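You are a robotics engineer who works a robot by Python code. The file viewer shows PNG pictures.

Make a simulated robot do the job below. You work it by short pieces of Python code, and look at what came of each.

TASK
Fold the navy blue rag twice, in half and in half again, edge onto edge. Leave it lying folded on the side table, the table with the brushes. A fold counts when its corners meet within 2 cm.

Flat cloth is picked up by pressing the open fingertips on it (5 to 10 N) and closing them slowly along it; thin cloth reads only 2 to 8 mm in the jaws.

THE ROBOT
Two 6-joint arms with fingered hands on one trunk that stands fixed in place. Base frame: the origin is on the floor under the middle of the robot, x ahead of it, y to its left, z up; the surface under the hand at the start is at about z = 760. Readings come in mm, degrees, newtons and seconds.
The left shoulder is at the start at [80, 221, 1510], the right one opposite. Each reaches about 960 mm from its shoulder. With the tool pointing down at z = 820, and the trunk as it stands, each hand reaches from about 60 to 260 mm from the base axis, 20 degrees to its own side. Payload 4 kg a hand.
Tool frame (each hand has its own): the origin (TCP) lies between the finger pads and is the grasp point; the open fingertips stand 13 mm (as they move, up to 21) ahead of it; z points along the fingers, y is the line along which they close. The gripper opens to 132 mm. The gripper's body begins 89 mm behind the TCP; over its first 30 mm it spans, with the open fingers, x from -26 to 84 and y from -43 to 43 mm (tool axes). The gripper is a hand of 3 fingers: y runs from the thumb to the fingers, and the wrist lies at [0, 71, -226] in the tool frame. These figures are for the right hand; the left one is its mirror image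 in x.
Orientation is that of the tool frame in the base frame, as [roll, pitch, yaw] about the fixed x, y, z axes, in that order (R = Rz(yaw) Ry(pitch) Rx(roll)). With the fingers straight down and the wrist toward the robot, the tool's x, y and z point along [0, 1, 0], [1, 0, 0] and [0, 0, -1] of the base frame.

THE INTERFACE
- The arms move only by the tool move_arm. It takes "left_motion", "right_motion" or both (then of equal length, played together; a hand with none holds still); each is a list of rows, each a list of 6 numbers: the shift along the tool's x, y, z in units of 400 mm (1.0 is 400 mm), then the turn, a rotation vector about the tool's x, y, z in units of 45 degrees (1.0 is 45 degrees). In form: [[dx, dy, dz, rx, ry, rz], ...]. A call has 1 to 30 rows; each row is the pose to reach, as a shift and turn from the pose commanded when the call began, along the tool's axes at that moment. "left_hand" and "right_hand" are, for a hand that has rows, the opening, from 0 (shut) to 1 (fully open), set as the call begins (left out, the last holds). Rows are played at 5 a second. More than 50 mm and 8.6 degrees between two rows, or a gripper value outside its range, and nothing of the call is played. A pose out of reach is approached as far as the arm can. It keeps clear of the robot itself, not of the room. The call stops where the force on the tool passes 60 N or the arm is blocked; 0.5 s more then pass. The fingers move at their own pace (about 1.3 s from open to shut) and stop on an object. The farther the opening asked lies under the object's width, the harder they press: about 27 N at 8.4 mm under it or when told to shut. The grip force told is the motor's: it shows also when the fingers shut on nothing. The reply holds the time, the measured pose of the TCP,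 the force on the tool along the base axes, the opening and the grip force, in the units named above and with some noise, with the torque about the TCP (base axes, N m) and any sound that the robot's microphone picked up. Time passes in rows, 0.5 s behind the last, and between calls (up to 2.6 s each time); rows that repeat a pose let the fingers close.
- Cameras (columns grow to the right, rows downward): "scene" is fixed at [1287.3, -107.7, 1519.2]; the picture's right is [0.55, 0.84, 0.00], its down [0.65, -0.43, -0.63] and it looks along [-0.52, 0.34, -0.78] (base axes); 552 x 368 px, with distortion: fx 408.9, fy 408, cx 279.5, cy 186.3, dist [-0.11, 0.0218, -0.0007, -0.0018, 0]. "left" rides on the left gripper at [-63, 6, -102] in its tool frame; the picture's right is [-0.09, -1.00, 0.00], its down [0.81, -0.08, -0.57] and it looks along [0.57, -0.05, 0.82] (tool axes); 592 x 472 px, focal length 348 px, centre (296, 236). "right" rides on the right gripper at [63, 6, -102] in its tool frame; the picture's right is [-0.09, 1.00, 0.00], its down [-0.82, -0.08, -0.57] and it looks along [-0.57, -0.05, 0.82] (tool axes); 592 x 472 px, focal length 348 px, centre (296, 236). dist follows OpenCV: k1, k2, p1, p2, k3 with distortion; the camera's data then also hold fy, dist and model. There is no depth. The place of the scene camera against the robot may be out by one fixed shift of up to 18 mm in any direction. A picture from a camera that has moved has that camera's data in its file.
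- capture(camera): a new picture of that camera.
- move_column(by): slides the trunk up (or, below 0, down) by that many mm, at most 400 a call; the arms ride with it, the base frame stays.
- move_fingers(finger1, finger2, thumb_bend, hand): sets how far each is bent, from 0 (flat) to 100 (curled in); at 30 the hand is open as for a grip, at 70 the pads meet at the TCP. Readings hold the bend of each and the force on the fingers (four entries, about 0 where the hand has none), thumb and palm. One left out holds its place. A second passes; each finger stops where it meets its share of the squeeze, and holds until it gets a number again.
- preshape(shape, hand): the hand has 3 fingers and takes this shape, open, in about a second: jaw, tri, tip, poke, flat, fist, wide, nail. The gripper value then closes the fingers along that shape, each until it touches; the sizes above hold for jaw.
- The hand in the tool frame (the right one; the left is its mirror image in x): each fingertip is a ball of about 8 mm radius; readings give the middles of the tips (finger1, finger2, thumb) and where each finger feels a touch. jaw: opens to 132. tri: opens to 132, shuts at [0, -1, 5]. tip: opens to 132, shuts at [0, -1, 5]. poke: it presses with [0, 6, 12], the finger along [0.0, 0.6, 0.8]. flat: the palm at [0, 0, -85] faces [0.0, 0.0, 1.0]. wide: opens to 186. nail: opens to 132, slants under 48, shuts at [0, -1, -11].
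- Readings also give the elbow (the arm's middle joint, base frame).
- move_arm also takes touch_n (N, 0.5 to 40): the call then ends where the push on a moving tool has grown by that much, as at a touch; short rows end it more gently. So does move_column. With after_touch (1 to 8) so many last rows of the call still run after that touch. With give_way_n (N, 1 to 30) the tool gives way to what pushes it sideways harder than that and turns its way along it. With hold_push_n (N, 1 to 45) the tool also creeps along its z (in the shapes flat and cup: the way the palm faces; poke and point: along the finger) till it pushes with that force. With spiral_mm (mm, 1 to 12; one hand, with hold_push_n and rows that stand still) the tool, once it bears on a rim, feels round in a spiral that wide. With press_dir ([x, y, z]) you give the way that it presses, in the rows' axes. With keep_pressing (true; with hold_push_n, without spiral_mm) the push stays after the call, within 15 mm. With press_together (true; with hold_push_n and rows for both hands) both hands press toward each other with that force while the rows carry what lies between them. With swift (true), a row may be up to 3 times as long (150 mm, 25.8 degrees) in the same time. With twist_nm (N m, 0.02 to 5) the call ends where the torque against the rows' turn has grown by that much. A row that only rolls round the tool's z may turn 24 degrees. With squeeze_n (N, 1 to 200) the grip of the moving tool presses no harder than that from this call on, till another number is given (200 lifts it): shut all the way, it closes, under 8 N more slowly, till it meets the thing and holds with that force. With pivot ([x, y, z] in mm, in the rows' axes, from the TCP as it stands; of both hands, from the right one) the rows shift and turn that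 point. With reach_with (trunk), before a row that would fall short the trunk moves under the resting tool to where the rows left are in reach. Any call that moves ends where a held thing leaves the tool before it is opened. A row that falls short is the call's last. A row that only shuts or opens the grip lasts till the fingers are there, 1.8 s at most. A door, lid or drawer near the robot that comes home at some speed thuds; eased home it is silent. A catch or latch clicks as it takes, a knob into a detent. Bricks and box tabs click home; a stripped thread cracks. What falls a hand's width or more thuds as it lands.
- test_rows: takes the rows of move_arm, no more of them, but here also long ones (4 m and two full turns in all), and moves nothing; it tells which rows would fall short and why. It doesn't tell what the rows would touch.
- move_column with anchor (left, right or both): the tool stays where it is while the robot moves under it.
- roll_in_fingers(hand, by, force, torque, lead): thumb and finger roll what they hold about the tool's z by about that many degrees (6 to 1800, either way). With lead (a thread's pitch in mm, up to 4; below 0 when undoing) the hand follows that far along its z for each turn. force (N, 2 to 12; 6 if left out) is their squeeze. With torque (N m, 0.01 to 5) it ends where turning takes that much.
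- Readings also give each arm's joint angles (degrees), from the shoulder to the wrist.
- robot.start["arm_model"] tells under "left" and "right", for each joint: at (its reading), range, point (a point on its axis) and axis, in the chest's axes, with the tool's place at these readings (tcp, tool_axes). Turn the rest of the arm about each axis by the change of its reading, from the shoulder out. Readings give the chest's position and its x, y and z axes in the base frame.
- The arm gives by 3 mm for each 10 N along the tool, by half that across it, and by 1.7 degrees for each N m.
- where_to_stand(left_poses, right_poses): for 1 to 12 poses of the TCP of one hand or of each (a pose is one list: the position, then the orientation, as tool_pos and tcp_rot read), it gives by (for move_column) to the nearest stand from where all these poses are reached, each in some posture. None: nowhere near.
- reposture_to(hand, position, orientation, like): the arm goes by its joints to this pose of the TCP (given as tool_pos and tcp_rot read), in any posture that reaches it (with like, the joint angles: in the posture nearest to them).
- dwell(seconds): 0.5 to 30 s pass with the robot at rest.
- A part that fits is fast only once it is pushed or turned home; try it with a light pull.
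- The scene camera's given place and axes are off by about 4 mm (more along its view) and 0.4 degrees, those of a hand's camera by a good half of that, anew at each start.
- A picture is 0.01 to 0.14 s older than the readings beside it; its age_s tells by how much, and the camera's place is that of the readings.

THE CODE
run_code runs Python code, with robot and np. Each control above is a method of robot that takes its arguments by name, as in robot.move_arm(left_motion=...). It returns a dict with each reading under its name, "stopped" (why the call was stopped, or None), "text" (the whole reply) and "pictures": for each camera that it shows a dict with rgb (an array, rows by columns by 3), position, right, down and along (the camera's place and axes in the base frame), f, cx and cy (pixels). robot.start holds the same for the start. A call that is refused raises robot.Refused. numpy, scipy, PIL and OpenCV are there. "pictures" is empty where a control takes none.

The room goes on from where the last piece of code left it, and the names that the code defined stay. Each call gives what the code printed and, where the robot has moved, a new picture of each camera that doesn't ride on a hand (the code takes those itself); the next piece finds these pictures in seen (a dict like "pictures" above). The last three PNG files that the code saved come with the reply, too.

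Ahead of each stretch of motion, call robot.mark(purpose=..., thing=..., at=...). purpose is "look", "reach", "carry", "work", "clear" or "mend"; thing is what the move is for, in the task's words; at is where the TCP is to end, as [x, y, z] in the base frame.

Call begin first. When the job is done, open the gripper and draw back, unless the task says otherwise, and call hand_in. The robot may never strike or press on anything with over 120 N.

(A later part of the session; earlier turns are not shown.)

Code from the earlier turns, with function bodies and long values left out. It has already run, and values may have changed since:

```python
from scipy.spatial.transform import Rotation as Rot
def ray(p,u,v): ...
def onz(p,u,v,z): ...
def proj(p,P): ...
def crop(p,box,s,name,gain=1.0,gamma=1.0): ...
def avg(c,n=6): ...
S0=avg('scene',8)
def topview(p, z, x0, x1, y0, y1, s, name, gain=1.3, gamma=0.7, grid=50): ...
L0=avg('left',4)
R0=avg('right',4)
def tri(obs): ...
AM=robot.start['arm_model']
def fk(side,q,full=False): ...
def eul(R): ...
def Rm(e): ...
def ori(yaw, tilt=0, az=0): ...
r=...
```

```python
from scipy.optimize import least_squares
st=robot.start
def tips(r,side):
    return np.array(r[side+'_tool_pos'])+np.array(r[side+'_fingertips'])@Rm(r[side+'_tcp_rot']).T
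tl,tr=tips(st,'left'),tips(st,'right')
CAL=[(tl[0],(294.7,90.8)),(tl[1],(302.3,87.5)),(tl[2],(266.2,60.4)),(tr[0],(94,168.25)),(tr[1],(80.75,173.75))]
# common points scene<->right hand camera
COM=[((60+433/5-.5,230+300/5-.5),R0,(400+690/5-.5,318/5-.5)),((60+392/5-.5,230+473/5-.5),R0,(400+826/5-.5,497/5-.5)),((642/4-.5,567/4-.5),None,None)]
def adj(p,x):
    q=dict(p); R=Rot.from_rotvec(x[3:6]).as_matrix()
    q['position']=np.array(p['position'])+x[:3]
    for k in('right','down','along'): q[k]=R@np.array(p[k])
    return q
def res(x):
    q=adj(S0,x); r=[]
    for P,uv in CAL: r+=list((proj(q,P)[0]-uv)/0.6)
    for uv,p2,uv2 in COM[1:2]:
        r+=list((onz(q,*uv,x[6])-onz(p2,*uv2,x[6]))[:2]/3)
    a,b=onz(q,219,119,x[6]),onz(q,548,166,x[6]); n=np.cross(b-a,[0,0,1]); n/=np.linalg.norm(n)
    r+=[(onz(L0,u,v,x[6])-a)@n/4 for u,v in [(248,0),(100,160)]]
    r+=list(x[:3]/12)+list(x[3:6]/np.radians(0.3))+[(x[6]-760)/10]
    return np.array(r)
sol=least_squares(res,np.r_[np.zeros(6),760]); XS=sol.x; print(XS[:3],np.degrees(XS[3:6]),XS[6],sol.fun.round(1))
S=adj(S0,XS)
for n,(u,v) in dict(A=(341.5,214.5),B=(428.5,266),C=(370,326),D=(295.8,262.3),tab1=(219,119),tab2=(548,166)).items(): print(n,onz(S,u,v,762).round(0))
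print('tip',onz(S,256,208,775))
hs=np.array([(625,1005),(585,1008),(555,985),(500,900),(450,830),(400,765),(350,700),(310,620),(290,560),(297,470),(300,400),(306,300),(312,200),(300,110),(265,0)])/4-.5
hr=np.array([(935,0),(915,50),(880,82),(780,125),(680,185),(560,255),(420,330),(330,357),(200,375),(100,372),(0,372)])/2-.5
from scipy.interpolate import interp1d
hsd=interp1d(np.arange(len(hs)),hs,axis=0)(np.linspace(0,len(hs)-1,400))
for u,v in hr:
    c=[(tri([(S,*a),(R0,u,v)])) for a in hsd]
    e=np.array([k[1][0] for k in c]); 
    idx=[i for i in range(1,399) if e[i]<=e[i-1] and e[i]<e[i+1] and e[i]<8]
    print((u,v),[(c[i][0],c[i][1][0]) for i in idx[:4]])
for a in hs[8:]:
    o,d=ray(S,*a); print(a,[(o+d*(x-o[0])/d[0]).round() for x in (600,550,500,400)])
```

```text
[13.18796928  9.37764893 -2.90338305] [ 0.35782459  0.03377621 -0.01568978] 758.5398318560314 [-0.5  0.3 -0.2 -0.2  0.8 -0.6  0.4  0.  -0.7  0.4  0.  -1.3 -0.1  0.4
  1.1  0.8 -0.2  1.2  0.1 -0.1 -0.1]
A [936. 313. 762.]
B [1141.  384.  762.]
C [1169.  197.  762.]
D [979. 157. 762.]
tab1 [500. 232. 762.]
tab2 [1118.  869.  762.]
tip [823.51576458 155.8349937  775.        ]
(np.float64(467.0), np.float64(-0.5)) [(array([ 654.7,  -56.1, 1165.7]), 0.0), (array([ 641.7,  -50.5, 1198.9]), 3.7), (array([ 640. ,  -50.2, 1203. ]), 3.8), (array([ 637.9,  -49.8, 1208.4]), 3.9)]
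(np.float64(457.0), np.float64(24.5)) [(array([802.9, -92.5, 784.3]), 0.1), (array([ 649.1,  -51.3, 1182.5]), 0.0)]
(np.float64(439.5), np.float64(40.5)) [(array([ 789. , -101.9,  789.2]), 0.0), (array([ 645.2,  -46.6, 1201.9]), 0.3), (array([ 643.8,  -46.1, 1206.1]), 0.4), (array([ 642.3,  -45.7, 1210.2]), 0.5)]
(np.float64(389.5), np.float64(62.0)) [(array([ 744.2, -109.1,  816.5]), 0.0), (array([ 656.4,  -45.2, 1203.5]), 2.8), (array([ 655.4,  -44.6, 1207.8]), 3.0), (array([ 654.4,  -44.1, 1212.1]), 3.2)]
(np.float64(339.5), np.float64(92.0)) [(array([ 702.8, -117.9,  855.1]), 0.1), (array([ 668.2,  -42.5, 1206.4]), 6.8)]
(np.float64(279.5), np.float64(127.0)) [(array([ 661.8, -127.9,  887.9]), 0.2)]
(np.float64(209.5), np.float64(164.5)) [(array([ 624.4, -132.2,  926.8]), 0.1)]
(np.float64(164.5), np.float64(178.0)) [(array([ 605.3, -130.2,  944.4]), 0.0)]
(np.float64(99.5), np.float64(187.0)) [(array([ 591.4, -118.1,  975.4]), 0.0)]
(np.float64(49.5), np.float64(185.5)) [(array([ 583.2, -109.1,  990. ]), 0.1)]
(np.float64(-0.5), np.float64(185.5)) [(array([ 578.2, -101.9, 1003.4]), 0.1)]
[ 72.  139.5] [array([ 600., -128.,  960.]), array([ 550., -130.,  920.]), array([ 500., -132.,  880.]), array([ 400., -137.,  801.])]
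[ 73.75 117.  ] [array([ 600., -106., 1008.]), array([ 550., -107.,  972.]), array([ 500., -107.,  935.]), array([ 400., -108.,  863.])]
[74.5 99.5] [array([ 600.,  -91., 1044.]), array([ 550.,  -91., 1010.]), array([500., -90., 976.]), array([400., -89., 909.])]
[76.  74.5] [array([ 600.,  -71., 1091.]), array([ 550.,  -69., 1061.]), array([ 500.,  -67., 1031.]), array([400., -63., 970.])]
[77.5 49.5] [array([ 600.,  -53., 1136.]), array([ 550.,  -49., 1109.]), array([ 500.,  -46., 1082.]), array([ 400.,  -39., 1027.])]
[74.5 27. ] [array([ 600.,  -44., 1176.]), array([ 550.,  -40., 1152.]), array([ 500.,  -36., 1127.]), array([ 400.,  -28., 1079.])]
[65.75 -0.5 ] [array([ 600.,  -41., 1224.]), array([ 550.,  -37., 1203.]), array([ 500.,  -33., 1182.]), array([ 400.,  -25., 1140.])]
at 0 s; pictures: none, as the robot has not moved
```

```python
CH0=np.array(st['chest position']); CHR=np.array(st['chest axes']).T
def fkb(side,q,by=0):
    P,R,pts=fk(side,q,True); o=CH0+[0,0,by]
    return CHR@P+o,CHR@R,pts@CHR.T+o
print(fkb('left',st['left_joint angles'])[0],st['left_tool_pos'],fkb('right',st['right_joint angles'])[0],st['right_tool_pos'])
IDX=[0,1,3,4,5,6]
def ik(side,P,R,by,q0):
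    rg=np.array(AM[side]['range'])[IDX].copy(); rg[2,0]=11; rg[4]=[-115.6,115.6]
    def f(x):
        q=np.zeros(7); q[IDX]=x; p,r,_=fkb(side,q,by)
        return np.r_[p-P,300*Rot.from_matrix(r@R.T).as_rotvec()]
    x0=np.clip(np.array(q0,float)[IDX],rg[:,0]+.01,rg[:,1]-.01); x0[2]=max(x0[2],25)
    s=least_squares(f,x0,bounds=(rg[:,0],rg[:,1]))
    q=np.zeros(7); q[IDX]=s.x; return q,np.linalg.norm(s.fun)
CMD={s:(np.array(st[s+'_tool_pos']),Rm(st[s+'_tcp_rot'])) for s in('left','right')}
def rel(base,P,R):
    P0,R0_=base
    return list(R0_.T@(np.array(P)-P0)/400)+list(Rot.from_matrix(R0_.T@R).as_rotvec()/np.radians(45))
for x in [780,800,820,830,840,850,860]:
    P=np.array([x,280,1000.]); R=ori(90,45,4)
    W=P+R@[0,71,-226]
    r=robot.test_rows(left_motion=[rel(CMD['left'],P,R)])
    print(x,np.linalg.norm(W-[79,221,1510]).round(),ik('left',P,R,0,[10,50,0,40,-60,-70,-60]),r['text'])
for x in [860,870,880,890,900,920]:
    P=np.array([x,280,1000.]); R=ori(90,45,4)
    W=P+R@[0,71,-226]
    r=robot.test_rows(left_motion=[rel(CMD['left'],P,R)])
    print(x,np.linalg.norm(W-[79,221,1510]).round(),r['text'])
```

```text
[559.96559472 393.55349982 893.28641702] [565.2, 395.1, 890.1] [ 667.56571086 -124.69766536 1007.84286331] [671.3, -123.7, 1005.2]
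780 653.0 (array([ 12.38167514,  28.22825757,   0.        ,  62.31288395,
        50.83946678, -66.08127312,  49.41427231]), np.float64(3.4901851450228257e-13)) every row is in reach
left fingertips at the last pose, as now bent (base frame): [[788.0, 352.0, 1010.0], [771.0, 353.0, 993.0], [782.0, 204.0, 995.0]]
800 669.0 (array([ 11.95214733,  32.27011246,   0.        ,  55.64739134,
        51.67104468, -64.10412978,  47.45450666]), np.float64(5.185506768885931e-13)) every row is in reach
left fingertips at the last pose, as now bent (base frame): [[808.0, 352.0, 1010.0], [791.0, 353.0, 993.0], [802.0, 204.0, 995.0]]
820 686.0 (array([ 11.55104312,  36.87110889,   0.        ,  47.73299572,
        52.91239209, -61.76046507,  44.78566426]), np.float64(6.819662593352847e-13)) every row is in reach
left fingertips at the last pose, as now bent (base frame): [[828.0, 352.0, 1010.0], [811.0, 353.0, 993.0], [822.0, 204.0, 995.0]]
830 695.0 (array([ 11.36030693,  39.52059745,   0.        ,  43.01756187,
        53.78776716, -60.37512705,  43.02098136]), np.float64(3.03663652421514e-13)) every row is in reach
left fingertips at the last pose, as now bent (base frame): [[838.0, 352.0, 1010.0], [821.0, 353.0, 993.0], [832.0, 204.0, 995.0]]
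840 703.0 (array([ 11.17571535,  42.57624531,   0.        ,  37.43431539,
        54.96093915, -58.75436775,  40.76124316]), np.float64(5.120342551247358e-13)) every row is in reach
left fingertips at the last pose, as now bent (base frame): [[848.0, 352.0, 1010.0], [831.0, 353.0, 993.0], [842.0, 204.0, 995.0]]
850 712.0 (array([ 10.9970122 ,  46.41346447,   0.        ,  30.19783408,
        56.71233486, -56.70018871,  37.55071011]), np.float64(4.987693614997991e-13)) every row is in reach
left fingertips at the last pose, as now bent (base frame): [[858.0, 352.0, 1010.0], [841.0, 353.0, 993.0], [852.0, 204.0, 995.0]]
860 720.0 (array([ 10.82414798,  53.71863574,   0.        ,  15.68152094,
        61.07158194, -52.82680063,  30.09526108]), np.float64(7.392942217085492e-12)) every row is in reach
left fingertips at the last pose, as now bent (base frame): [[868.0, 352.0, 1010.0], [851.0, 353.0, 993.0], [862.0, 204.0, 995.0]]
860 720.0 every row is in reach
left fingertips at the last pose, as now bent (base frame): [[868.0, 352.0, 1010.0], [851.0, 353.0, 993.0], [862.0, 204.0, 995.0]]
870 729.0 left hand would fall short: row 1 (row 1: the arm is stretched; short by 20.0 mm and 5.0 degrees; the last pose is in reach with the trunk moved by -150.0 mm; with reach_with the robot looks for a place from which the rows are in reach)
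left fingertips at the last pose, as now bent (base frame): [[878.0, 352.0, 1010.0], [861.0, 353.0, 993.0], [872.0, 204.0, 995.0]]
880 738.0 left hand would fall short: row 1 (row 1: the arm is stretched; short by 80.0 mm and 21.0 degrees; the last pose is in reach with the trunk moved by -50.0 mm; with reach_with the robot looks for a place from which the rows are in reach)
left fingertips at the last pose, as now bent (base frame): [[888.0, 352.0, 1010.0], [871.0, 353.0, 993.0], [882.0, 204.0, 995.0]]
890 746.0 left hand would fall short: row 1 (row 1: the arm is stretched; short by 212.0 mm and 57.0 degrees; the last pose is in reach with the trunk moved by -50.0 mm; with reach_with the robot looks for a place from which the rows are in reach)
left fingertips at the last pose, as now bent (base frame): [[898.0, 352.0, 1010.0], [881.0, 353.0, 993.0], [892.0, 204.0, 995.0]]
900 755.0 left hand would fall short: row 1 (row 1: the arm is stretched; short by 248.0 mm and 65.0 degrees; the last pose is in reach with the trunk moved by -100.0 mm; with reach_with the robot looks for a place from which the rows are in reach)
left fingertips at the last pose, as now bent (base frame): [[908.0, 352.0, 1010.0], [891.0, 353.0, 993.0], [902.0, 204.0, 995.0]]
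920 773.0 left hand would fall short: row 1 (row 1: the arm is stretched; short by 290.0 mm and 73.0 degrees; the last pose is in reach with the trunk moved by -150.0 mm; with reach_with the robot looks for a place from which the rows are in reach)
left fingertips at the last pose, as now bent (base frame): [[928.0, 352.0, 1010.0], [911.0, 353.0, 993.0], [922.0, 204.0, 995.0]]
at 0 s; pictures: scene
```

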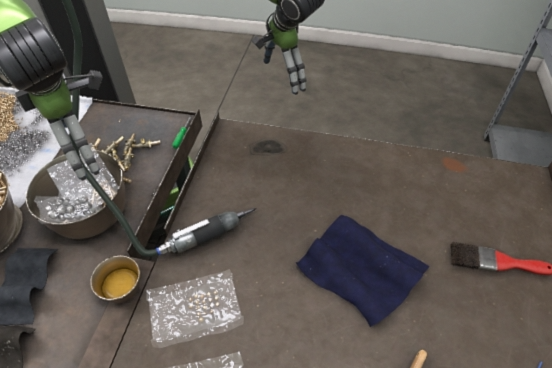

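```python
from scipy.spatial.transform import Slerp
print('rim end',tri([(S,513/4-.5,1000/4-.5),(R0,417,73)]))
print('pot rim?',[onz(R0,304,380,z).round() for z in (850,900,950)],[onz(S,8,190,z).round() for z in (850,900,950)])
THUMB=np.array([0,-75,4.]); WR=np.array([0,71,-226.])
def ori_d(dy,dz,az,v=THUMB-WR):
    d=np.array([np.sqrt(1-dy*dy-dz*dz),dy,dz]); h=v-(v@d)*d; h/=np.linalg.norm(h)
    T=np.c_[h,np.cross(-d,h),-d]
    return Rot.from_euler('z',az,degrees=True).as_matrix()@T.T
Rd=ori_d(-0.2,0.55,-3); print(Rd.round(2),eul(Rd))
def interp(keys,step=45,ang=7.5,n=None,ease=True):
    # keys: list of (P,R); smooth path through them
    from scipy.interpolate import PchipInterpolator
    Ps=np.array([k[0] for k in keys],float); Rs=Rot.from_matrix([k[1] for k in keys])
    seg=[max(np.linalg.norm(Ps[i+1]-Ps[i])/step,np.degrees((Rs[i].inv()*Rs[i+1]).magnitude())/ang,1e-3) for i in range(len(keys)-1)]
    s=np.r_[0,np.cumsum(seg)]
    if n is None: n=int(np.ceil(s[-1]*1.05))+(2 if ease else 0)
    w=np.ones(n)
    if ease and n>=4: w[[0,-1]]=0.35; w[[1,-2]]=0.75
    t=np.minimum(np.cumsum(w)/w.sum()*s[-1],s[-1])
    return list(zip(PchipInterpolator(s,Ps)(t),Slerp(s,Rs)(t).as_matrix()))
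def rows(base,path): return [[float(a) for a in rel(base,P,R)] for P,R in path]
def sim(side,path,by,q,every=1):
    for i,(P,R) in enumerate(path):
        q,e=ik(side,P,R,by if np.isscalar(by) else by[i],q); pts=fkb(side,q,by if np.isscalar(by) else by[i])[2]
        if i%every==0 or i==len(path)-1 or e>1: print(i,P.round(),q.round(),'err',round(e,1),'elbow',pts[3].round(),'wrist',pts[5].round())
    return q
PL=np.array([925,275,1010.])-Rd@THUMB
RR=ori(-3,58,-3); PR=np.array([870,-280,1075.])
pl=interp([CMD['left'],(PL,Rd)]); pr=interp([CMD['right'],(PR,RR)],n=len(pl))
ql=sim('left',pl,0,st['left_joint angles'],3); qr=sim('right',pr,0,st['right_joint angles'],3)
print('lower'); ql=sim('left',[(PL,Rd)]*3,[-100,-200,-250],ql); qr=sim('right',[(PR,RR)]*4,[-100,-200,-300,-400],qr)
Rd2=ori_d(-0.15,0.93,-10)
ql=sim('left',[(np.array([978,238,770.])-Rd@THUMB,Rd),(np.array([685,282,770.])-Rd2@THUMB,Rd2)],-400,ql)
print(robot.test_rows(left_motion=rows(CMD['left'],pl),right_motion=rows(CMD['right'],pr))['text'])
```

```text
rim end (array([ 775.5, -126. ,  783.2]), [0.4, 0.4])
pot rim? [array([ 652., -460.,  850.]), array([ 657., -382.,  900.]), array([ 662., -303.,  950.])] [array([ 539., -299.,  850.]), array([ 596., -284.,  900.]), array([ 653., -269.,  950.])]
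[[-0.57 -0.47  0.67]
 [-0.12  0.86  0.5 ]
 [-0.81  0.2  -0.55]] [ 160.01689348   54.1804069  -167.80074762]
0 [571. 394. 893.] [  18.   39.    0.   37.  -10. -113.  -17.] err 0.0 elbow [ 330.  301. 1241.] wrist [ 637.  398. 1120.]
3 [620. 385. 913.] [  19.   39.    0.   41.    4. -110.   -3.] err 0.0 elbow [ 331.  308. 1244.] wrist [ 643.  415. 1147.]
6 [673. 376. 936.] [  19.   38.    0.   46.   17. -103.   12.] err 0.0 elbow [ 327.  308. 1240.] wrist [ 644.  420. 1166.]
9 [726. 366. 959.] [ 18.  37.   0.  50.  27. -91.  25.] err 0.0 elbow [ 321.  301. 1233.] wrist [ 643.  409. 1176.]
12 [779. 357. 981.] [ 16.  36.   0.  51.  33. -75.  38.] err 0.0 elbow [ 322.  289. 1230.] wrist [ 649.  381. 1177.]
15 [ 832.  347. 1004.] [ 11.  38.   0.  47.  36. -53.  50.] err 0.0 elbow [ 336.  273. 1239.] wrist [ 667.  340. 1173.]
18 [ 881.  339. 1025.] [  7.  46.   0.  31.  37. -29.  58.] err 0.0 elbow [ 374.  255. 1278.] wrist [ 697.  293. 1166.]
19 [ 887.  338. 1027.] [  6.  48.   0.  27.  38. -25.  58.] err 0.0 elbow [ 383.  253. 1289.] wrist [ 702.  287. 1165.]
0 [ 675. -127. 1007.] [  -8.   62.    0.   12.    6. -112.    8.] err 2.6 elbow [ 424. -172. 1366.] wrist [ 739. -127. 1234.]
3 [ 705. -150. 1017.] [  -6.   53.    0.   32.    4. -115.    7.] err 0.0 elbow [ 401. -186. 1316.] wrist [ 736. -150. 1251.]
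6 [ 738. -176. 1029.] [  -4.   49.    0.   42.    2. -112.    5.] err 0.0 elbow [ 388. -199. 1295.] wrist [ 730. -174. 1265.]
9 [ 771. -202. 1040.] [  -2.   47.    0.   47.    0. -106.    4.] err 0.0 elbow [ 380. -211. 1283.] wrist [ 723. -199. 1272.]
12 [ 803. -228. 1052.] [  0.  46.   0.  50.  -0. -97.   2.] err 0.0 elbow [ 374. -222. 1276.] wrist [ 718. -223. 1272.]
15 [ 836. -253. 1063.] [  2.  45.   0.  50.  -0. -87.   0.] err 0.0 elbow [ 372. -233. 1273.] wrist [ 716. -247. 1266.]
18 [ 866. -277. 1074.] [  4.  46.   0.  47.   0. -76.  -1.] err 0.0 elbow [ 374. -243. 1276.] wrist [ 716. -269. 1256.]
19 [ 870. -280. 1075.] [  5.  46.   0.  47.   0. -75.  -2.] err 0.0 elbow [ 374. -245. 1277.] wrist [ 716. -272. 1255.]
lower
0 [ 887.  338. 1027.] [  6.  43.   0.  54.  22. -44.  78.] err 0.0 elbow [ 360.  250. 1161.] wrist [ 702.  287. 1165.]
1 [ 887.  338. 1027.] [  6.  46.   0.  66.  18. -58.  84.] err 0.0 elbow [ 372.  252. 1075.] wrist [ 702.  287. 1165.]
2 [ 887.  338. 1027.] [  6.  48.   0.  69.  17. -63.  86.] err 0.0 elbow [ 383.  253. 1040.] wrist [ 702.  287. 1165.]
0 [ 870. -280. 1075.] [  5.  48.   0.  60.   0. -90.  -1.] err 0.0 elbow [ 380. -245. 1185.] wrist [ 716. -272. 1255.]
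1 [ 870. -280. 1075.] [   5.   53.    0.   66.    0. -102.   -1.] err 0.0 elbow [ 402. -247. 1117.] wrist [ 716. -272. 1255.]
2 [ 870. -280. 1075.] [   5.   62.    0.   67.    1. -111.   -1.] err 0.0 elbow [ 428. -249. 1069.] wrist [ 716. -272. 1255.]
3 [ 870. -280. 1075.] [   5.   74.    0.   60.    1. -116.   -1.] err 5.7 elbow [ 449. -251. 1043.] wrist [ 720. -272. 1253.]
0 [940. 301. 787.] [  2.  56.   0.  39.  19. -41.  82.] err 0.0 elbow [411. 235. 933.] wrist [755. 250. 925.]
1 [632. 333. 785.] [  10.   28.    0.  106.   17. -101.  124.] err 0.0 elbow [283. 257. 795.] wrist [ 551.  306. 1005.]
right hand would fall short: row 3, 4, 5, 6, 7, 8, 9, 10, 11, 12, 13, 14, 15, 16, 17, 18, 19, 20 (row 3: joint 3 at its end (1 is at the shoulder); short by 14.0 mm and 4.0 degrees; another posture of the arm reaches the last pose; with reach_with the robot looks for a place from which the rows are in reach)
left fingertips at the last pose, as now bent (base frame): [[860.0, 403.0, 1051.0], [847.0, 400.0, 1031.0], [923.0, 273.0, 1012.0]]
right fingertips at the last pose, as now bent (base frame): [[910.0, -271.0, 1137.0], [909.0, -295.0, 1137.0], [830.0, -279.0, 1011.0]]
at 0 s; pictures: scene
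```

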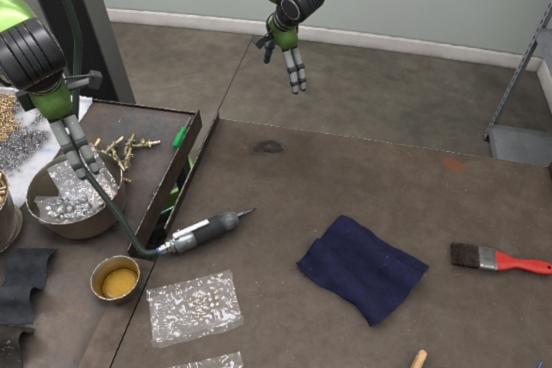

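```python
def jpath(side,qa,qb,n,by,base):
    w=np.ones(n); w[[0,-1]]=0.35; w[[1,-2]]=0.75; t=np.cumsum(w)/w.sum()
    P0,R0_,_=fkb(side,qa,by); out=[]
    for s in t:
        P,R,_=fkb(side,np.array(qa)+(np.array(qb)-np.array(qa))*s,by)
        out.append((P-P0+base[0],R@R0_.T@base[1]))
    return out
pr=jpath('right',st['right_joint angles'],[6,45,0,46,0,-64,-1],len(pl),0,CMD['right'])
for P,R in pr[::3]: print(P.round(),(P+R@THUMB).round())
PR,RR=pr[-1]
qr=sim('right',[(PR,RR)]*4,[-100,-200,-300,-400],[6,45,0,46,0,-64,-1])
print(robot.test_rows(left_motion=rows(CMD['left'],pl),right_motion=rows(CMD['right'],pr))['text'])
```

```text
[ 677. -126. 1004.] [ 602. -126.  998.]
[ 719. -146.  996.] [ 646. -144.  977.]
[ 763. -171.  996.] [ 695. -167.  964.]
[ 805. -200. 1005.] [ 744. -195.  961.]
[ 841. -233. 1023.] [ 791. -227.  968.]
[ 871. -267. 1049.] [ 832. -263.  985.]
[ 891. -299. 1080.] [ 864. -297. 1010.]
0 [ 893. -303. 1084.] [  6.  47.   0.  59.  -0. -79.  -1.] err 0.0 elbow [ 377. -251. 1182.] wrist [ 715. -286. 1238.]
1 [ 893. -303. 1084.] [  6.  52.   0.  66.  -0. -91.  -1.] err 0.0 elbow [ 397. -254. 1110.] wrist [ 715. -286. 1238.]
2 [ 893. -303. 1084.] [   6.   61.    0.   67.   -0. -101.   -1.] err 0.0 elbow [ 423. -256. 1059.] wrist [ 715. -286. 1238.]
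3 [ 893. -303. 1084.] [   6.   71.    0.   63.   -0. -108.   -1.] err 0.0 elbow [ 445. -258. 1027.] wrist [ 715. -286. 1238.]
every row is in reach
left fingertips at the last pose, as now bent (base frame): [[860.0, 403.0, 1051.0], [847.0, 400.0, 1031.0], [923.0, 273.0, 1012.0]]
right fingertips at the last pose, as now bent (base frame): [[924.0, -295.0, 1152.0], [922.0, -319.0, 1152.0], [864.0, -303.0, 1015.0]]
at 0 s; pictures: scene
```

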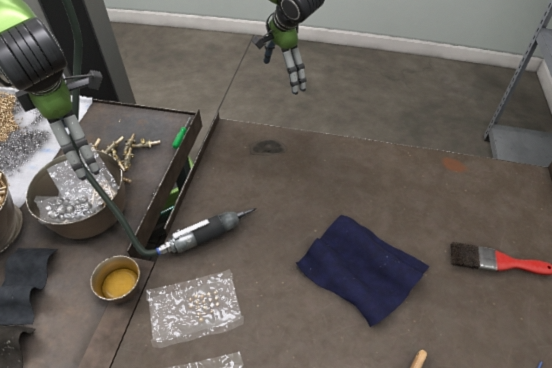

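```python
def show(r,side='left'):
    print('t',r['t'],'stopped',r['stopped'])
    for k in ['tool_pos','tcp_rot','contact_force','grip_width','finger_force','finger forces','fingertips','joint angles','elbow']:
        print(' ',k,r[side+'_'+k])
    print('  tips',tips(r,side).round(1).tolist(),'chest',r['chest position'])
    extra=[l for l in r['text'].split('\n') if not l.startswith(('left_','right_','t:','chest','trunk'))]
    if extra: print(extra)
def meas(r,side='left'): return (np.array(r[side+'_tool_pos']),Rm(r[side+'_tcp_rot']))
robot.mark(purpose='reach',thing='navy blue rag',at=[float(a) for a in PL.round()])
r=robot.move_arm(left_motion=rows(CMD['left'],pl),right_motion=rows(CMD['right'],pr))
CMD['left']=pl[-1]; CMD['right']=pr[-1]
show(r); show(r,'right')
L1=avg('left',3); crop(L1,(0,0,592,472),2,'a.png',1.2,0.8)
S1=adj(avg('scene',4),XS); crop(S1,(0,0,552,368),2,'b.png',1.2,0.8)
```

```text
t 5.5 stopped None
  tool_pos [887.4, 336.7, 1026.1]
  tcp_rot [159.3, 54.1, -168.4]
  contact_force [-0.3, 0.0, 0.4]
  grip_width 131.9
  finger_force 0.1
  finger forces [0.0, 0.1, 0.0, 0.0, 0.0, 0.0]
  fingertips [[-12.4, 74.7, 5.2], [12.2, 73.3, 5.1], [0.3, -74.8, 4.2]]
  joint angles [5.9, 46.0, 0.0, 31.8, 34.5, -26.7, 61.9]
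  elbow [373.2, 251.5, 1276.9]
  tips [[863.0, 404.9, 1048.8], [849.5, 400.8, 1028.6], [925.1, 274.5, 1008.0]] chest [7.1, 0.5, 1509.5]
["left joints allow a turn about the tool's z of: [30.0, -20.0]", "right joints allow a turn about the tool's z of: [170.0, -160.0]"]
t 5.5 stopped None
  tool_pos [888.6, -306.1, 1086.0]
  tcp_rot [113.4, 0.4, 85.2]
  contact_force [-0.2, 0.2, 1.0]
  grip_width 132.3
  finger_force 0.0
  finger forces [0.1, 0.1, 0.0, 0.0, 0.0, 0.1]
  fingertips [[12.2, 73.8, 5.1], [-12.4, 73.7, 4.7], [0.1, -75.0, 3.7]]
  joint angles [6.2, 43.6, 0.0, 49.2, 0.3, -66.0, -1.4]
  elbow [364.3, -251.0, 1264.3]
  tips [[923.5, -296.3, 1151.6], [921.1, -320.8, 1151.9], [862.3, -304.3, 1015.7]] chest [7.1, 0.5, 1509.5]
["left joints allow a turn about the tool's z of: [30.0, -20.0]", "right joints allow a turn about the tool's z of: [170.0, -160.0]"]
at 6 s; pictures: scene, a.png, b.png
```

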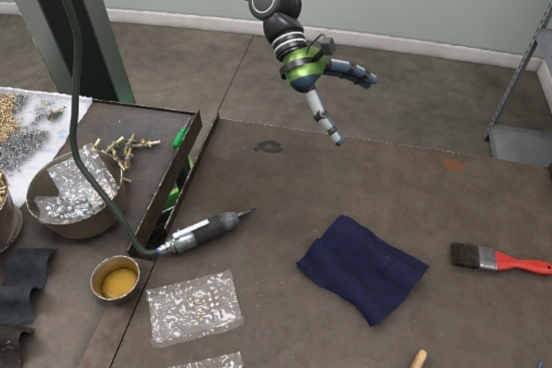

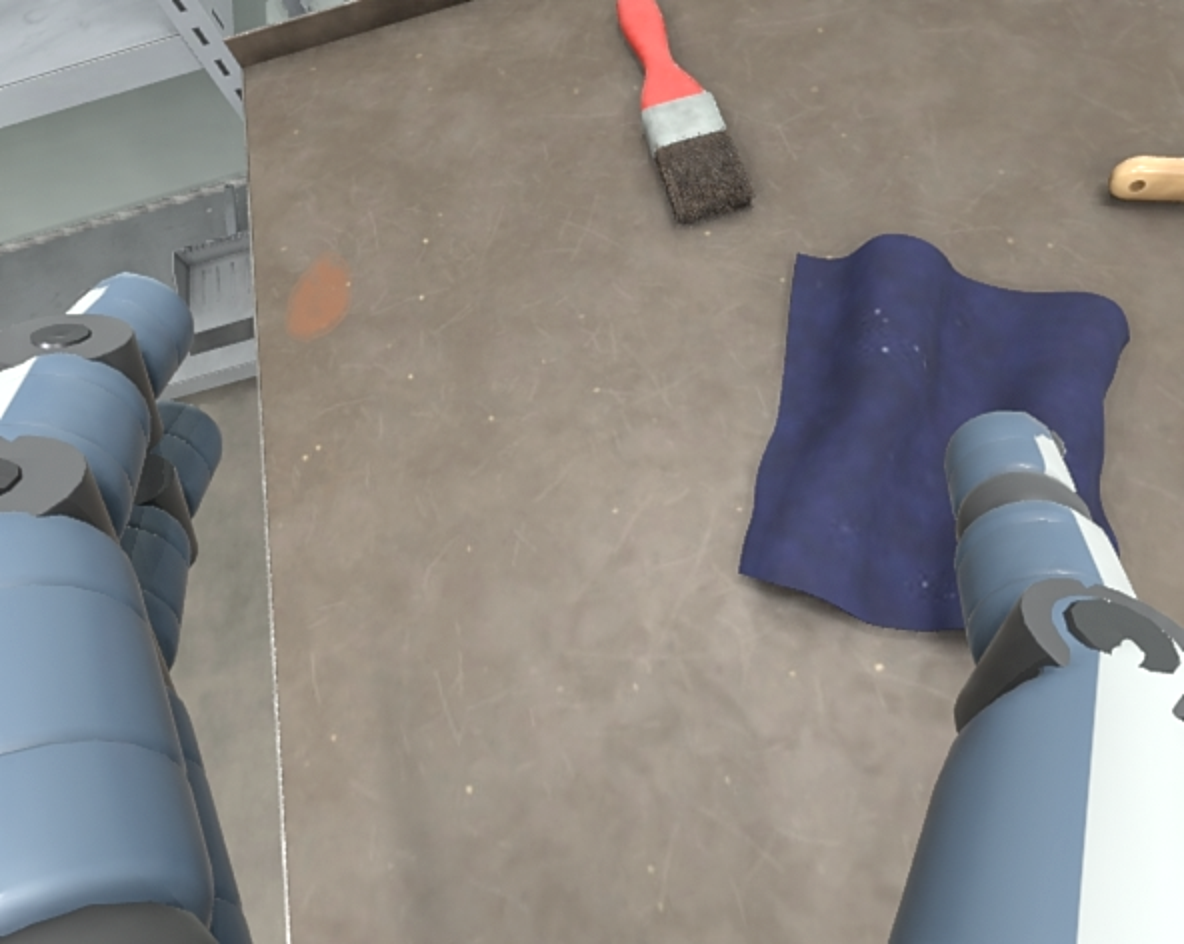

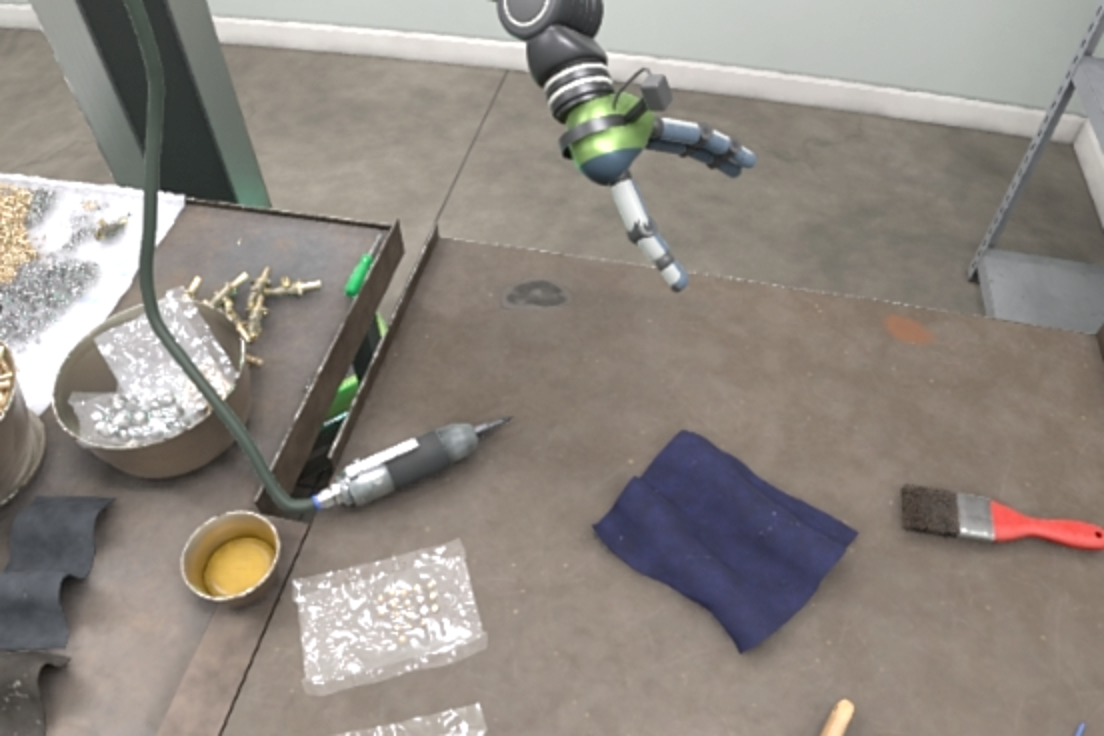

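```python
def sc(x,y): return (280+x/7-.5,200+y/7-.5)
def l2(x,y): return (x/2-.5,y/2-.5)
for n,a,b in [('A',(430,103),(739,573)),('B',(1045,465),(797,254)),('C',(633,888),(1129,340)),('speck1',(749,397),(878,311)),('speck2',(735,450),(885,349)),('tab',(248,214),(879,666)),('tab2',(1020,526),(812,239)),('tab3',(940,848),(1011,241))]:
    print(n,tri([(S,*sc(*a)),(L1,*l2(*b))]),onz(S,*sc(*a),759).round(),onz(L1,*l2(*b),759).round())
print(proj(S1,tips(r,'left')))
print('near edge',[onz(L1,*l2(*b),762).round() for b in [(739,573),(800,590),(870,622),(950,631)]])
```

```text
A (array([938.4, 314.1, 765.4]), [4.4, 4.4]) [933. 314. 759.] [943. 318. 759.]
B (array([1141. ,  381.3,  763.5]), [1.8, 1.8]) [1140.  386.  759.] [1143.  381.  759.]
C (array([1168.2,  194.5,  760.7]), [2.6, 2.6]) [1169.  198.  759.] [1168.  192.  759.]
speck1 (array([1088.3,  310.4,  803.3]), [8.1, 8.1]) [1073.  327.  759.] [1126.  320.  759.]
speck2 (array([1089.8,  303.7,  777.2]), [2.4, 2.4]) [1084.  311.  759.] [1103.  306.  759.]
tab (array([935. , 237.7, 759.7]), [1.0, 1.0]) [935. 239. 759.] [935. 237. 759.]
tab2 (array([1152.5,  371.3,  760.2]), [6.3, 6.3]) [1151.  365.  759.] [1158.  377.  759.]
tab3 (array([1208. ,  272.9,  759.1]), [2.5, 2.5]) [1209.  275.  759.] [1206.  271.  759.]
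[[373.25241331  79.67206832]
 [365.2666899   85.24784445]
 [337.90134828 140.00908927]]
near edge [array([942., 318., 762.]), array([949., 287., 762.]), array([952., 250., 762.]), array([967., 215., 762.])]
at 6 s; pictures: none, as the robot has not moved
```

```python
robot.mark(purpose='reach',thing='navy blue rag',at=[float(a) for a in PL.round()])
r=robot.move_column(by=-250,anchor='both')
show(r); show(r,'right')
S2=adj(avg('scene',3),XS); crop(S2,(0,0,552,368),2,'b.png',1.2,0.8)
```

```text
t 9.8 stopped None
  tool_pos [886.4, 336.0, 1027.3]
  tcp_rot [159.6, 54.0, -168.2]
  contact_force [0.1, 0.4, 0.5]
  grip_width 131.9
  finger_force 0.1
  finger forces [0.1, 0.0, 0.1, 0.0, 0.1, 0.1]
  fingertips [[-12.4, 74.7, 5.2], [12.2, 73.3, 5.1], [0.3, -74.8, 4.2]]
  joint angles [5.9, 47.6, 0.0, 71.3, 16.3, -64.5, 86.3]
  elbow [381.1, 254.5, 1037.1]
  tips [[862.1, 404.3, 1049.8], [848.5, 400.1, 1029.6], [924.0, 273.7, 1009.4]] chest [6.9, -0.8, 1260.7]
t 9.8 stopped None
  tool_pos [887.7, -305.8, 1086.1]
  tcp_rot [113.4, 0.4, 85.2]
  contact_force [-0.1, -0.1, 0.2]
  grip_width 132.3
  finger_force 0.0
  finger forces [0.0, 0.0, 0.0, 0.0, 0.0, 0.0]
  fingertips [[12.2, 73.8, 5.1], [-12.4, 73.7, 4.7], [0.1, -75.0, 3.7]]
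  joint angles [6.2, 54.8, 0.0, 70.7, 0.3, -98.7, -1.2]
  elbow [403.0, -255.4, 1077.0]
  tips [[922.6, -296.0, 1151.7], [920.2, -320.5, 1152.0], [861.4, -304.0, 1015.8]] chest [6.9, -0.8, 1260.7]
at 10 s; pictures: scene, b.png
```

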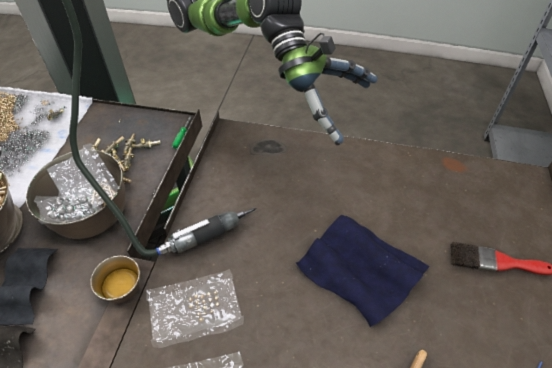

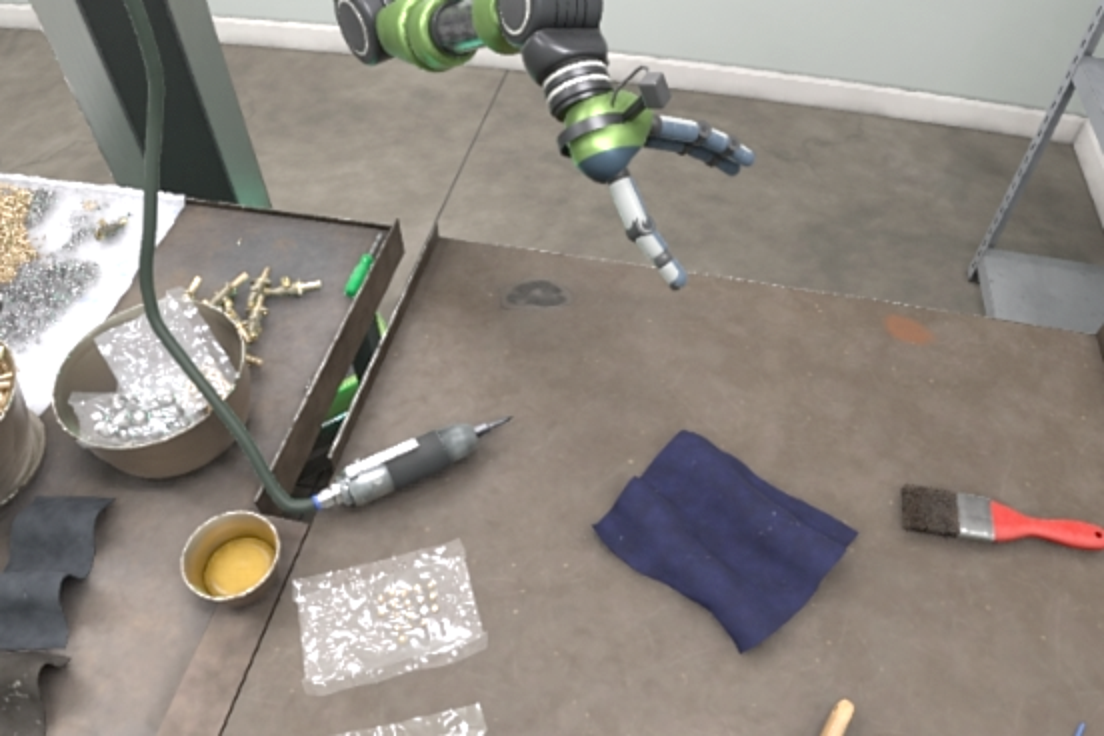

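```python
robot.mark(purpose='reach',thing='navy blue rag',at=[886,336,877])
r=robot.move_column(by=-150,anchor='right')
show(r); show(r,'right')
S2=adj(avg('scene',3),XS); crop(S2,(0,0,552,368),2,'b.png',1.2,0.8)
L2=avg('left',3); crop(L2,(0,0,592,472),2,'a.png',1.2,0.7)
_=topview(L2,762,850,1250,100,450,2.5,'c.png')
```

```text
t 12.6 stopped None
  tool_pos [885.8, 336.3, 877.5]
  tcp_rot [159.6, 54.0, -168.2]
  contact_force [0.1, 0.9, -0.4]
  grip_width 131.9
  finger_force 0.0
  finger forces [0.0, 0.0, 0.1, 0.0, 0.1, 0.1]
  fingertips [[-12.4, 74.7, 5.2], [12.2, 73.3, 5.1], [0.3, -74.8, 4.2]]
  joint angles [5.9, 47.8, 0.0, 71.2, 16.3, -64.6, 86.3]
  elbow [384.5, 254.9, 884.3]
  tips [[861.5, 404.6, 900.0], [847.9, 400.4, 879.8], [923.4, 274.0, 859.6]] chest [5.7, 0.2, 1110.2]
t 12.6 stopped None
  tool_pos [887.9, -304.7, 1086.1]
  tcp_rot [113.5, 0.4, 85.2]
  contact_force [0.5, -0.4, 0.7]
  grip_width 132.3
  finger_force 0.1
  finger forces [0.1, 0.0, 0.0, 0.0, 0.1, 0.1]
  fingertips [[12.2, 73.8, 5.1], [-12.4, 73.7, 4.7], [0.1, -75.0, 3.7]]
  joint angles [6.2, 70.7, 0.0, 65.9, 0.3, -109.9, -1.2]
  elbow [443.7, -259.8, 1020.8]
  tips [[922.9, -294.9, 1151.7], [920.5, -319.4, 1151.9], [861.4, -302.9, 1015.8]] chest [5.7, 0.2, 1110.2]
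at 13 s; pictures: scene, b.png, a.png, c.png
```

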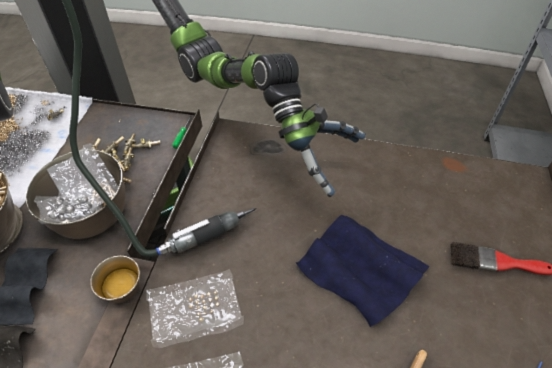

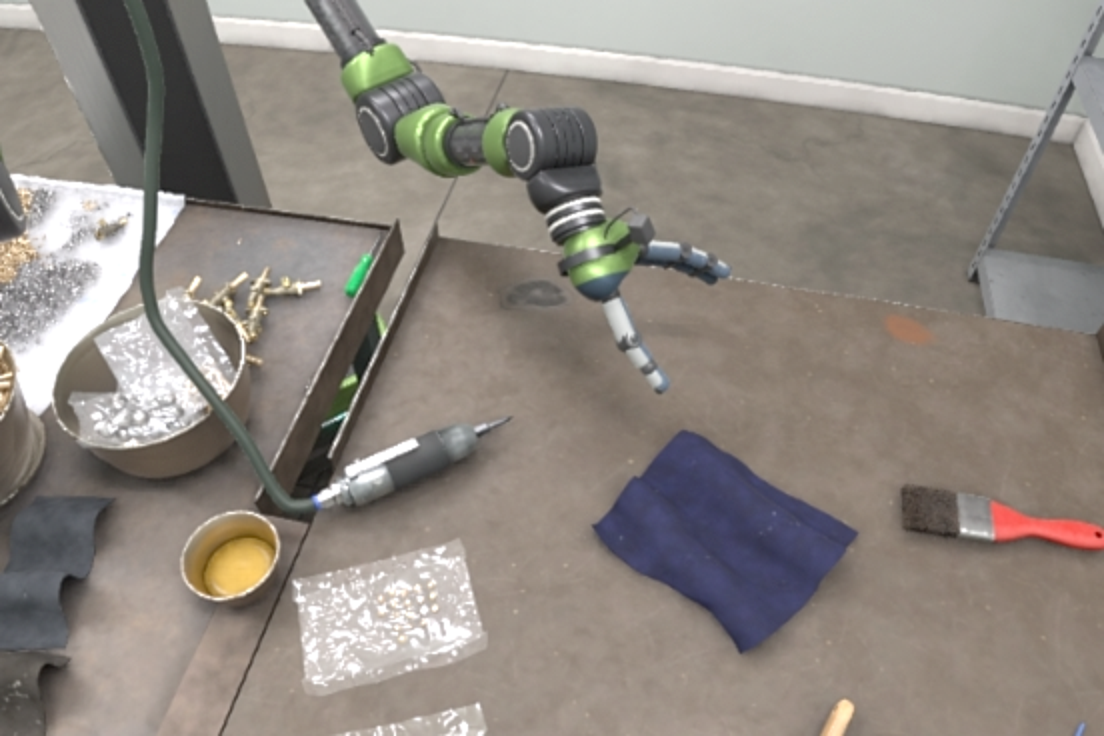

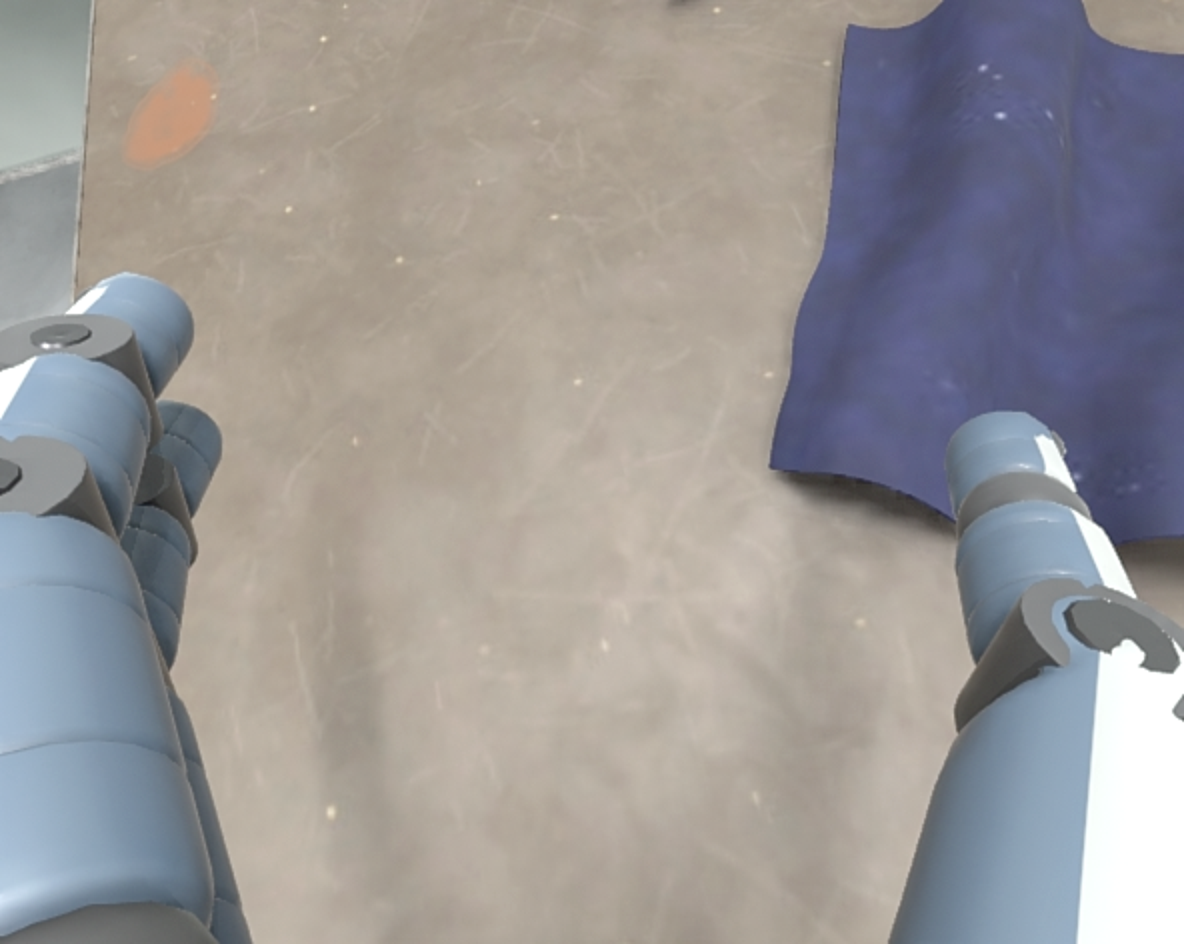

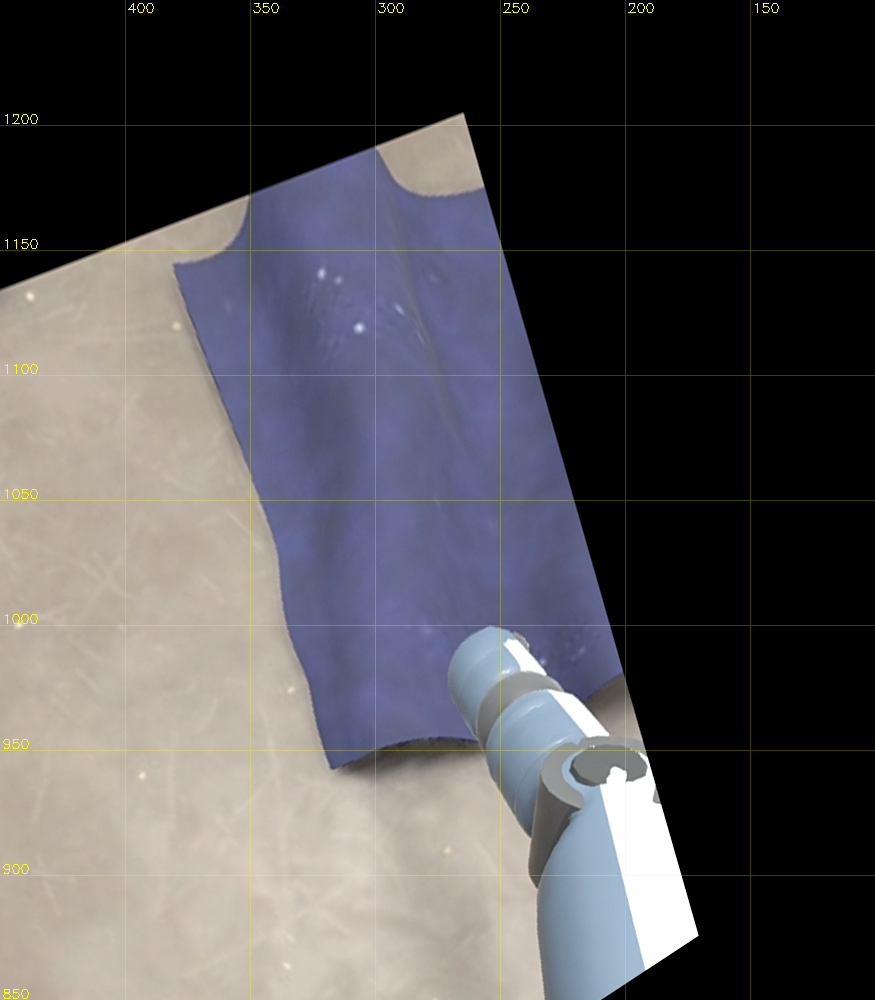

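```python
for n,a,b in [('A',(739,573),(770,468)),('B',(797,254),(848,25)),('s1',(878,311),(983,68)),('s2',(885,349),(1000,116)),('t',(469,790),(331,812)),('t',(426,241),(312,108)),('t',(597,390),(554,217))]:
    print(n,tri([(L1,*l2(*a)),(L2,*l2(*b))]))
BY=-400
base=meas(r)
T0=np.array([984,240,770.])
p1=interp([base,(T0+[-12,6,45]-Rd@THUMB,Rd),(T0+[0,0,14]-Rd@THUMB,Rd)],step=35)
sim('left',p1[-1:],BY,r['left_joint angles'])
robot.mark(purpose='reach',thing='navy blue rag',at=[float(a) for a in (T0-Rd@THUMB).round()])
r=robot.move_arm(left_motion=rows(base,p1)); show(r)
b=meas(r)
r=robot.move_arm(left_motion=rows(b,[(b[0]-[0,0,k],b[1]) for k in (4,8,11,14,17,20,23)]),touch_n=3); show(r)
S3=adj(avg('scene',4),XS); crop(S3,(250,130,450,340),5,'b.png',1.3,0.7)
L3=avg('left',3); crop(L3,(0,0,592,472),2,'a.png',1.2,0.7)
```

```text
A (array([941. , 317.4, 765.8]), [0.2, 0.2])
B (array([1136.5,  378.8,  767.7]), [0.1, 0.1])
s1 (array([1101.7,  318.2,  792.3]), [0.2, 0.2])
s2 (array([1079.4,  305.3,  795.1]), [0.0, 0.0])
t (array([776.4, 383.9, 757. ]), [0.0, 0.0])
t (array([1065.9,  670. ,  692.8]), [13.5, 13.5])
t (array([1000.2,  442.7,  762.1]), [0.0, 0.0])
0 [946. 303. 801.] [  3.  58.   0.  37.  19. -41.  82.] err 0.0 elbow [417. 236. 945.] wrist [761. 252. 939.]
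t 14.9 stopped None
  tool_pos [945.7, 301.3, 803.3]
  tcp_rot [160.1, 54.3, -167.8]
  contact_force [-0.5, -0.1, -0.7]
  grip_width 131.9
  finger_force 0.1
  finger forces [0.0, 0.0, 0.0, 0.0, 0.0, 0.0]
  fingertips [[-12.4, 74.7, 5.2], [12.2, 73.3, 5.1], [0.3, -74.8, 4.2]]
  joint angles [2.5, 56.1, 0.0, 41.8, 17.8, -43.2, 82.6]
  elbow [415.2, 235.2, 932.9]
  tips [[921.3, 369.7, 825.4], [907.8, 365.4, 805.2], [983.4, 239.0, 785.9]] chest [5.7, 0.1, 1110.2]
["left joints allow a turn about the tool's z of: [30.0, -40.0]"]
t 16.8 stopped stopped in row 7 (left hand): the force on the tool changed by as much as was asked; the commanded pose now lies on the row's line, as far along as the tool got
  tool_pos [946.0, 302.1, 787.8]
  tcp_rot [160.8, 54.7, -167.1]
  contact_force [0.7, -0.2, 2.1]
  grip_width 131.9
  finger_force 0.1
  finger forces [0.1, 0.1, 0.0, 0.0, 0.0, 0.0]
  fingertips [[-12.4, 74.7, 5.2], [12.2, 73.3, 5.1], [0.3, -74.8, 4.2]]
  joint angles [2.6, 56.0, 0.0, 39.6, 19.2, -40.6, 81.1]
  elbow [413.2, 236.0, 932.0]
  tips [[921.2, 370.5, 809.3], [908.0, 366.1, 789.0], [984.0, 239.8, 771.0]] chest [5.5, -0.0, 1110.2]
["left joints allow a turn about the tool's z of: [30.0, -40.0]", "stopped in row 7 (left hand): the force on the tool changed by as much as was asked; the commanded pose now lies on the row's line, as far along as the tool got"]
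at 17 s; pictures: scene, b.png, a.png
```

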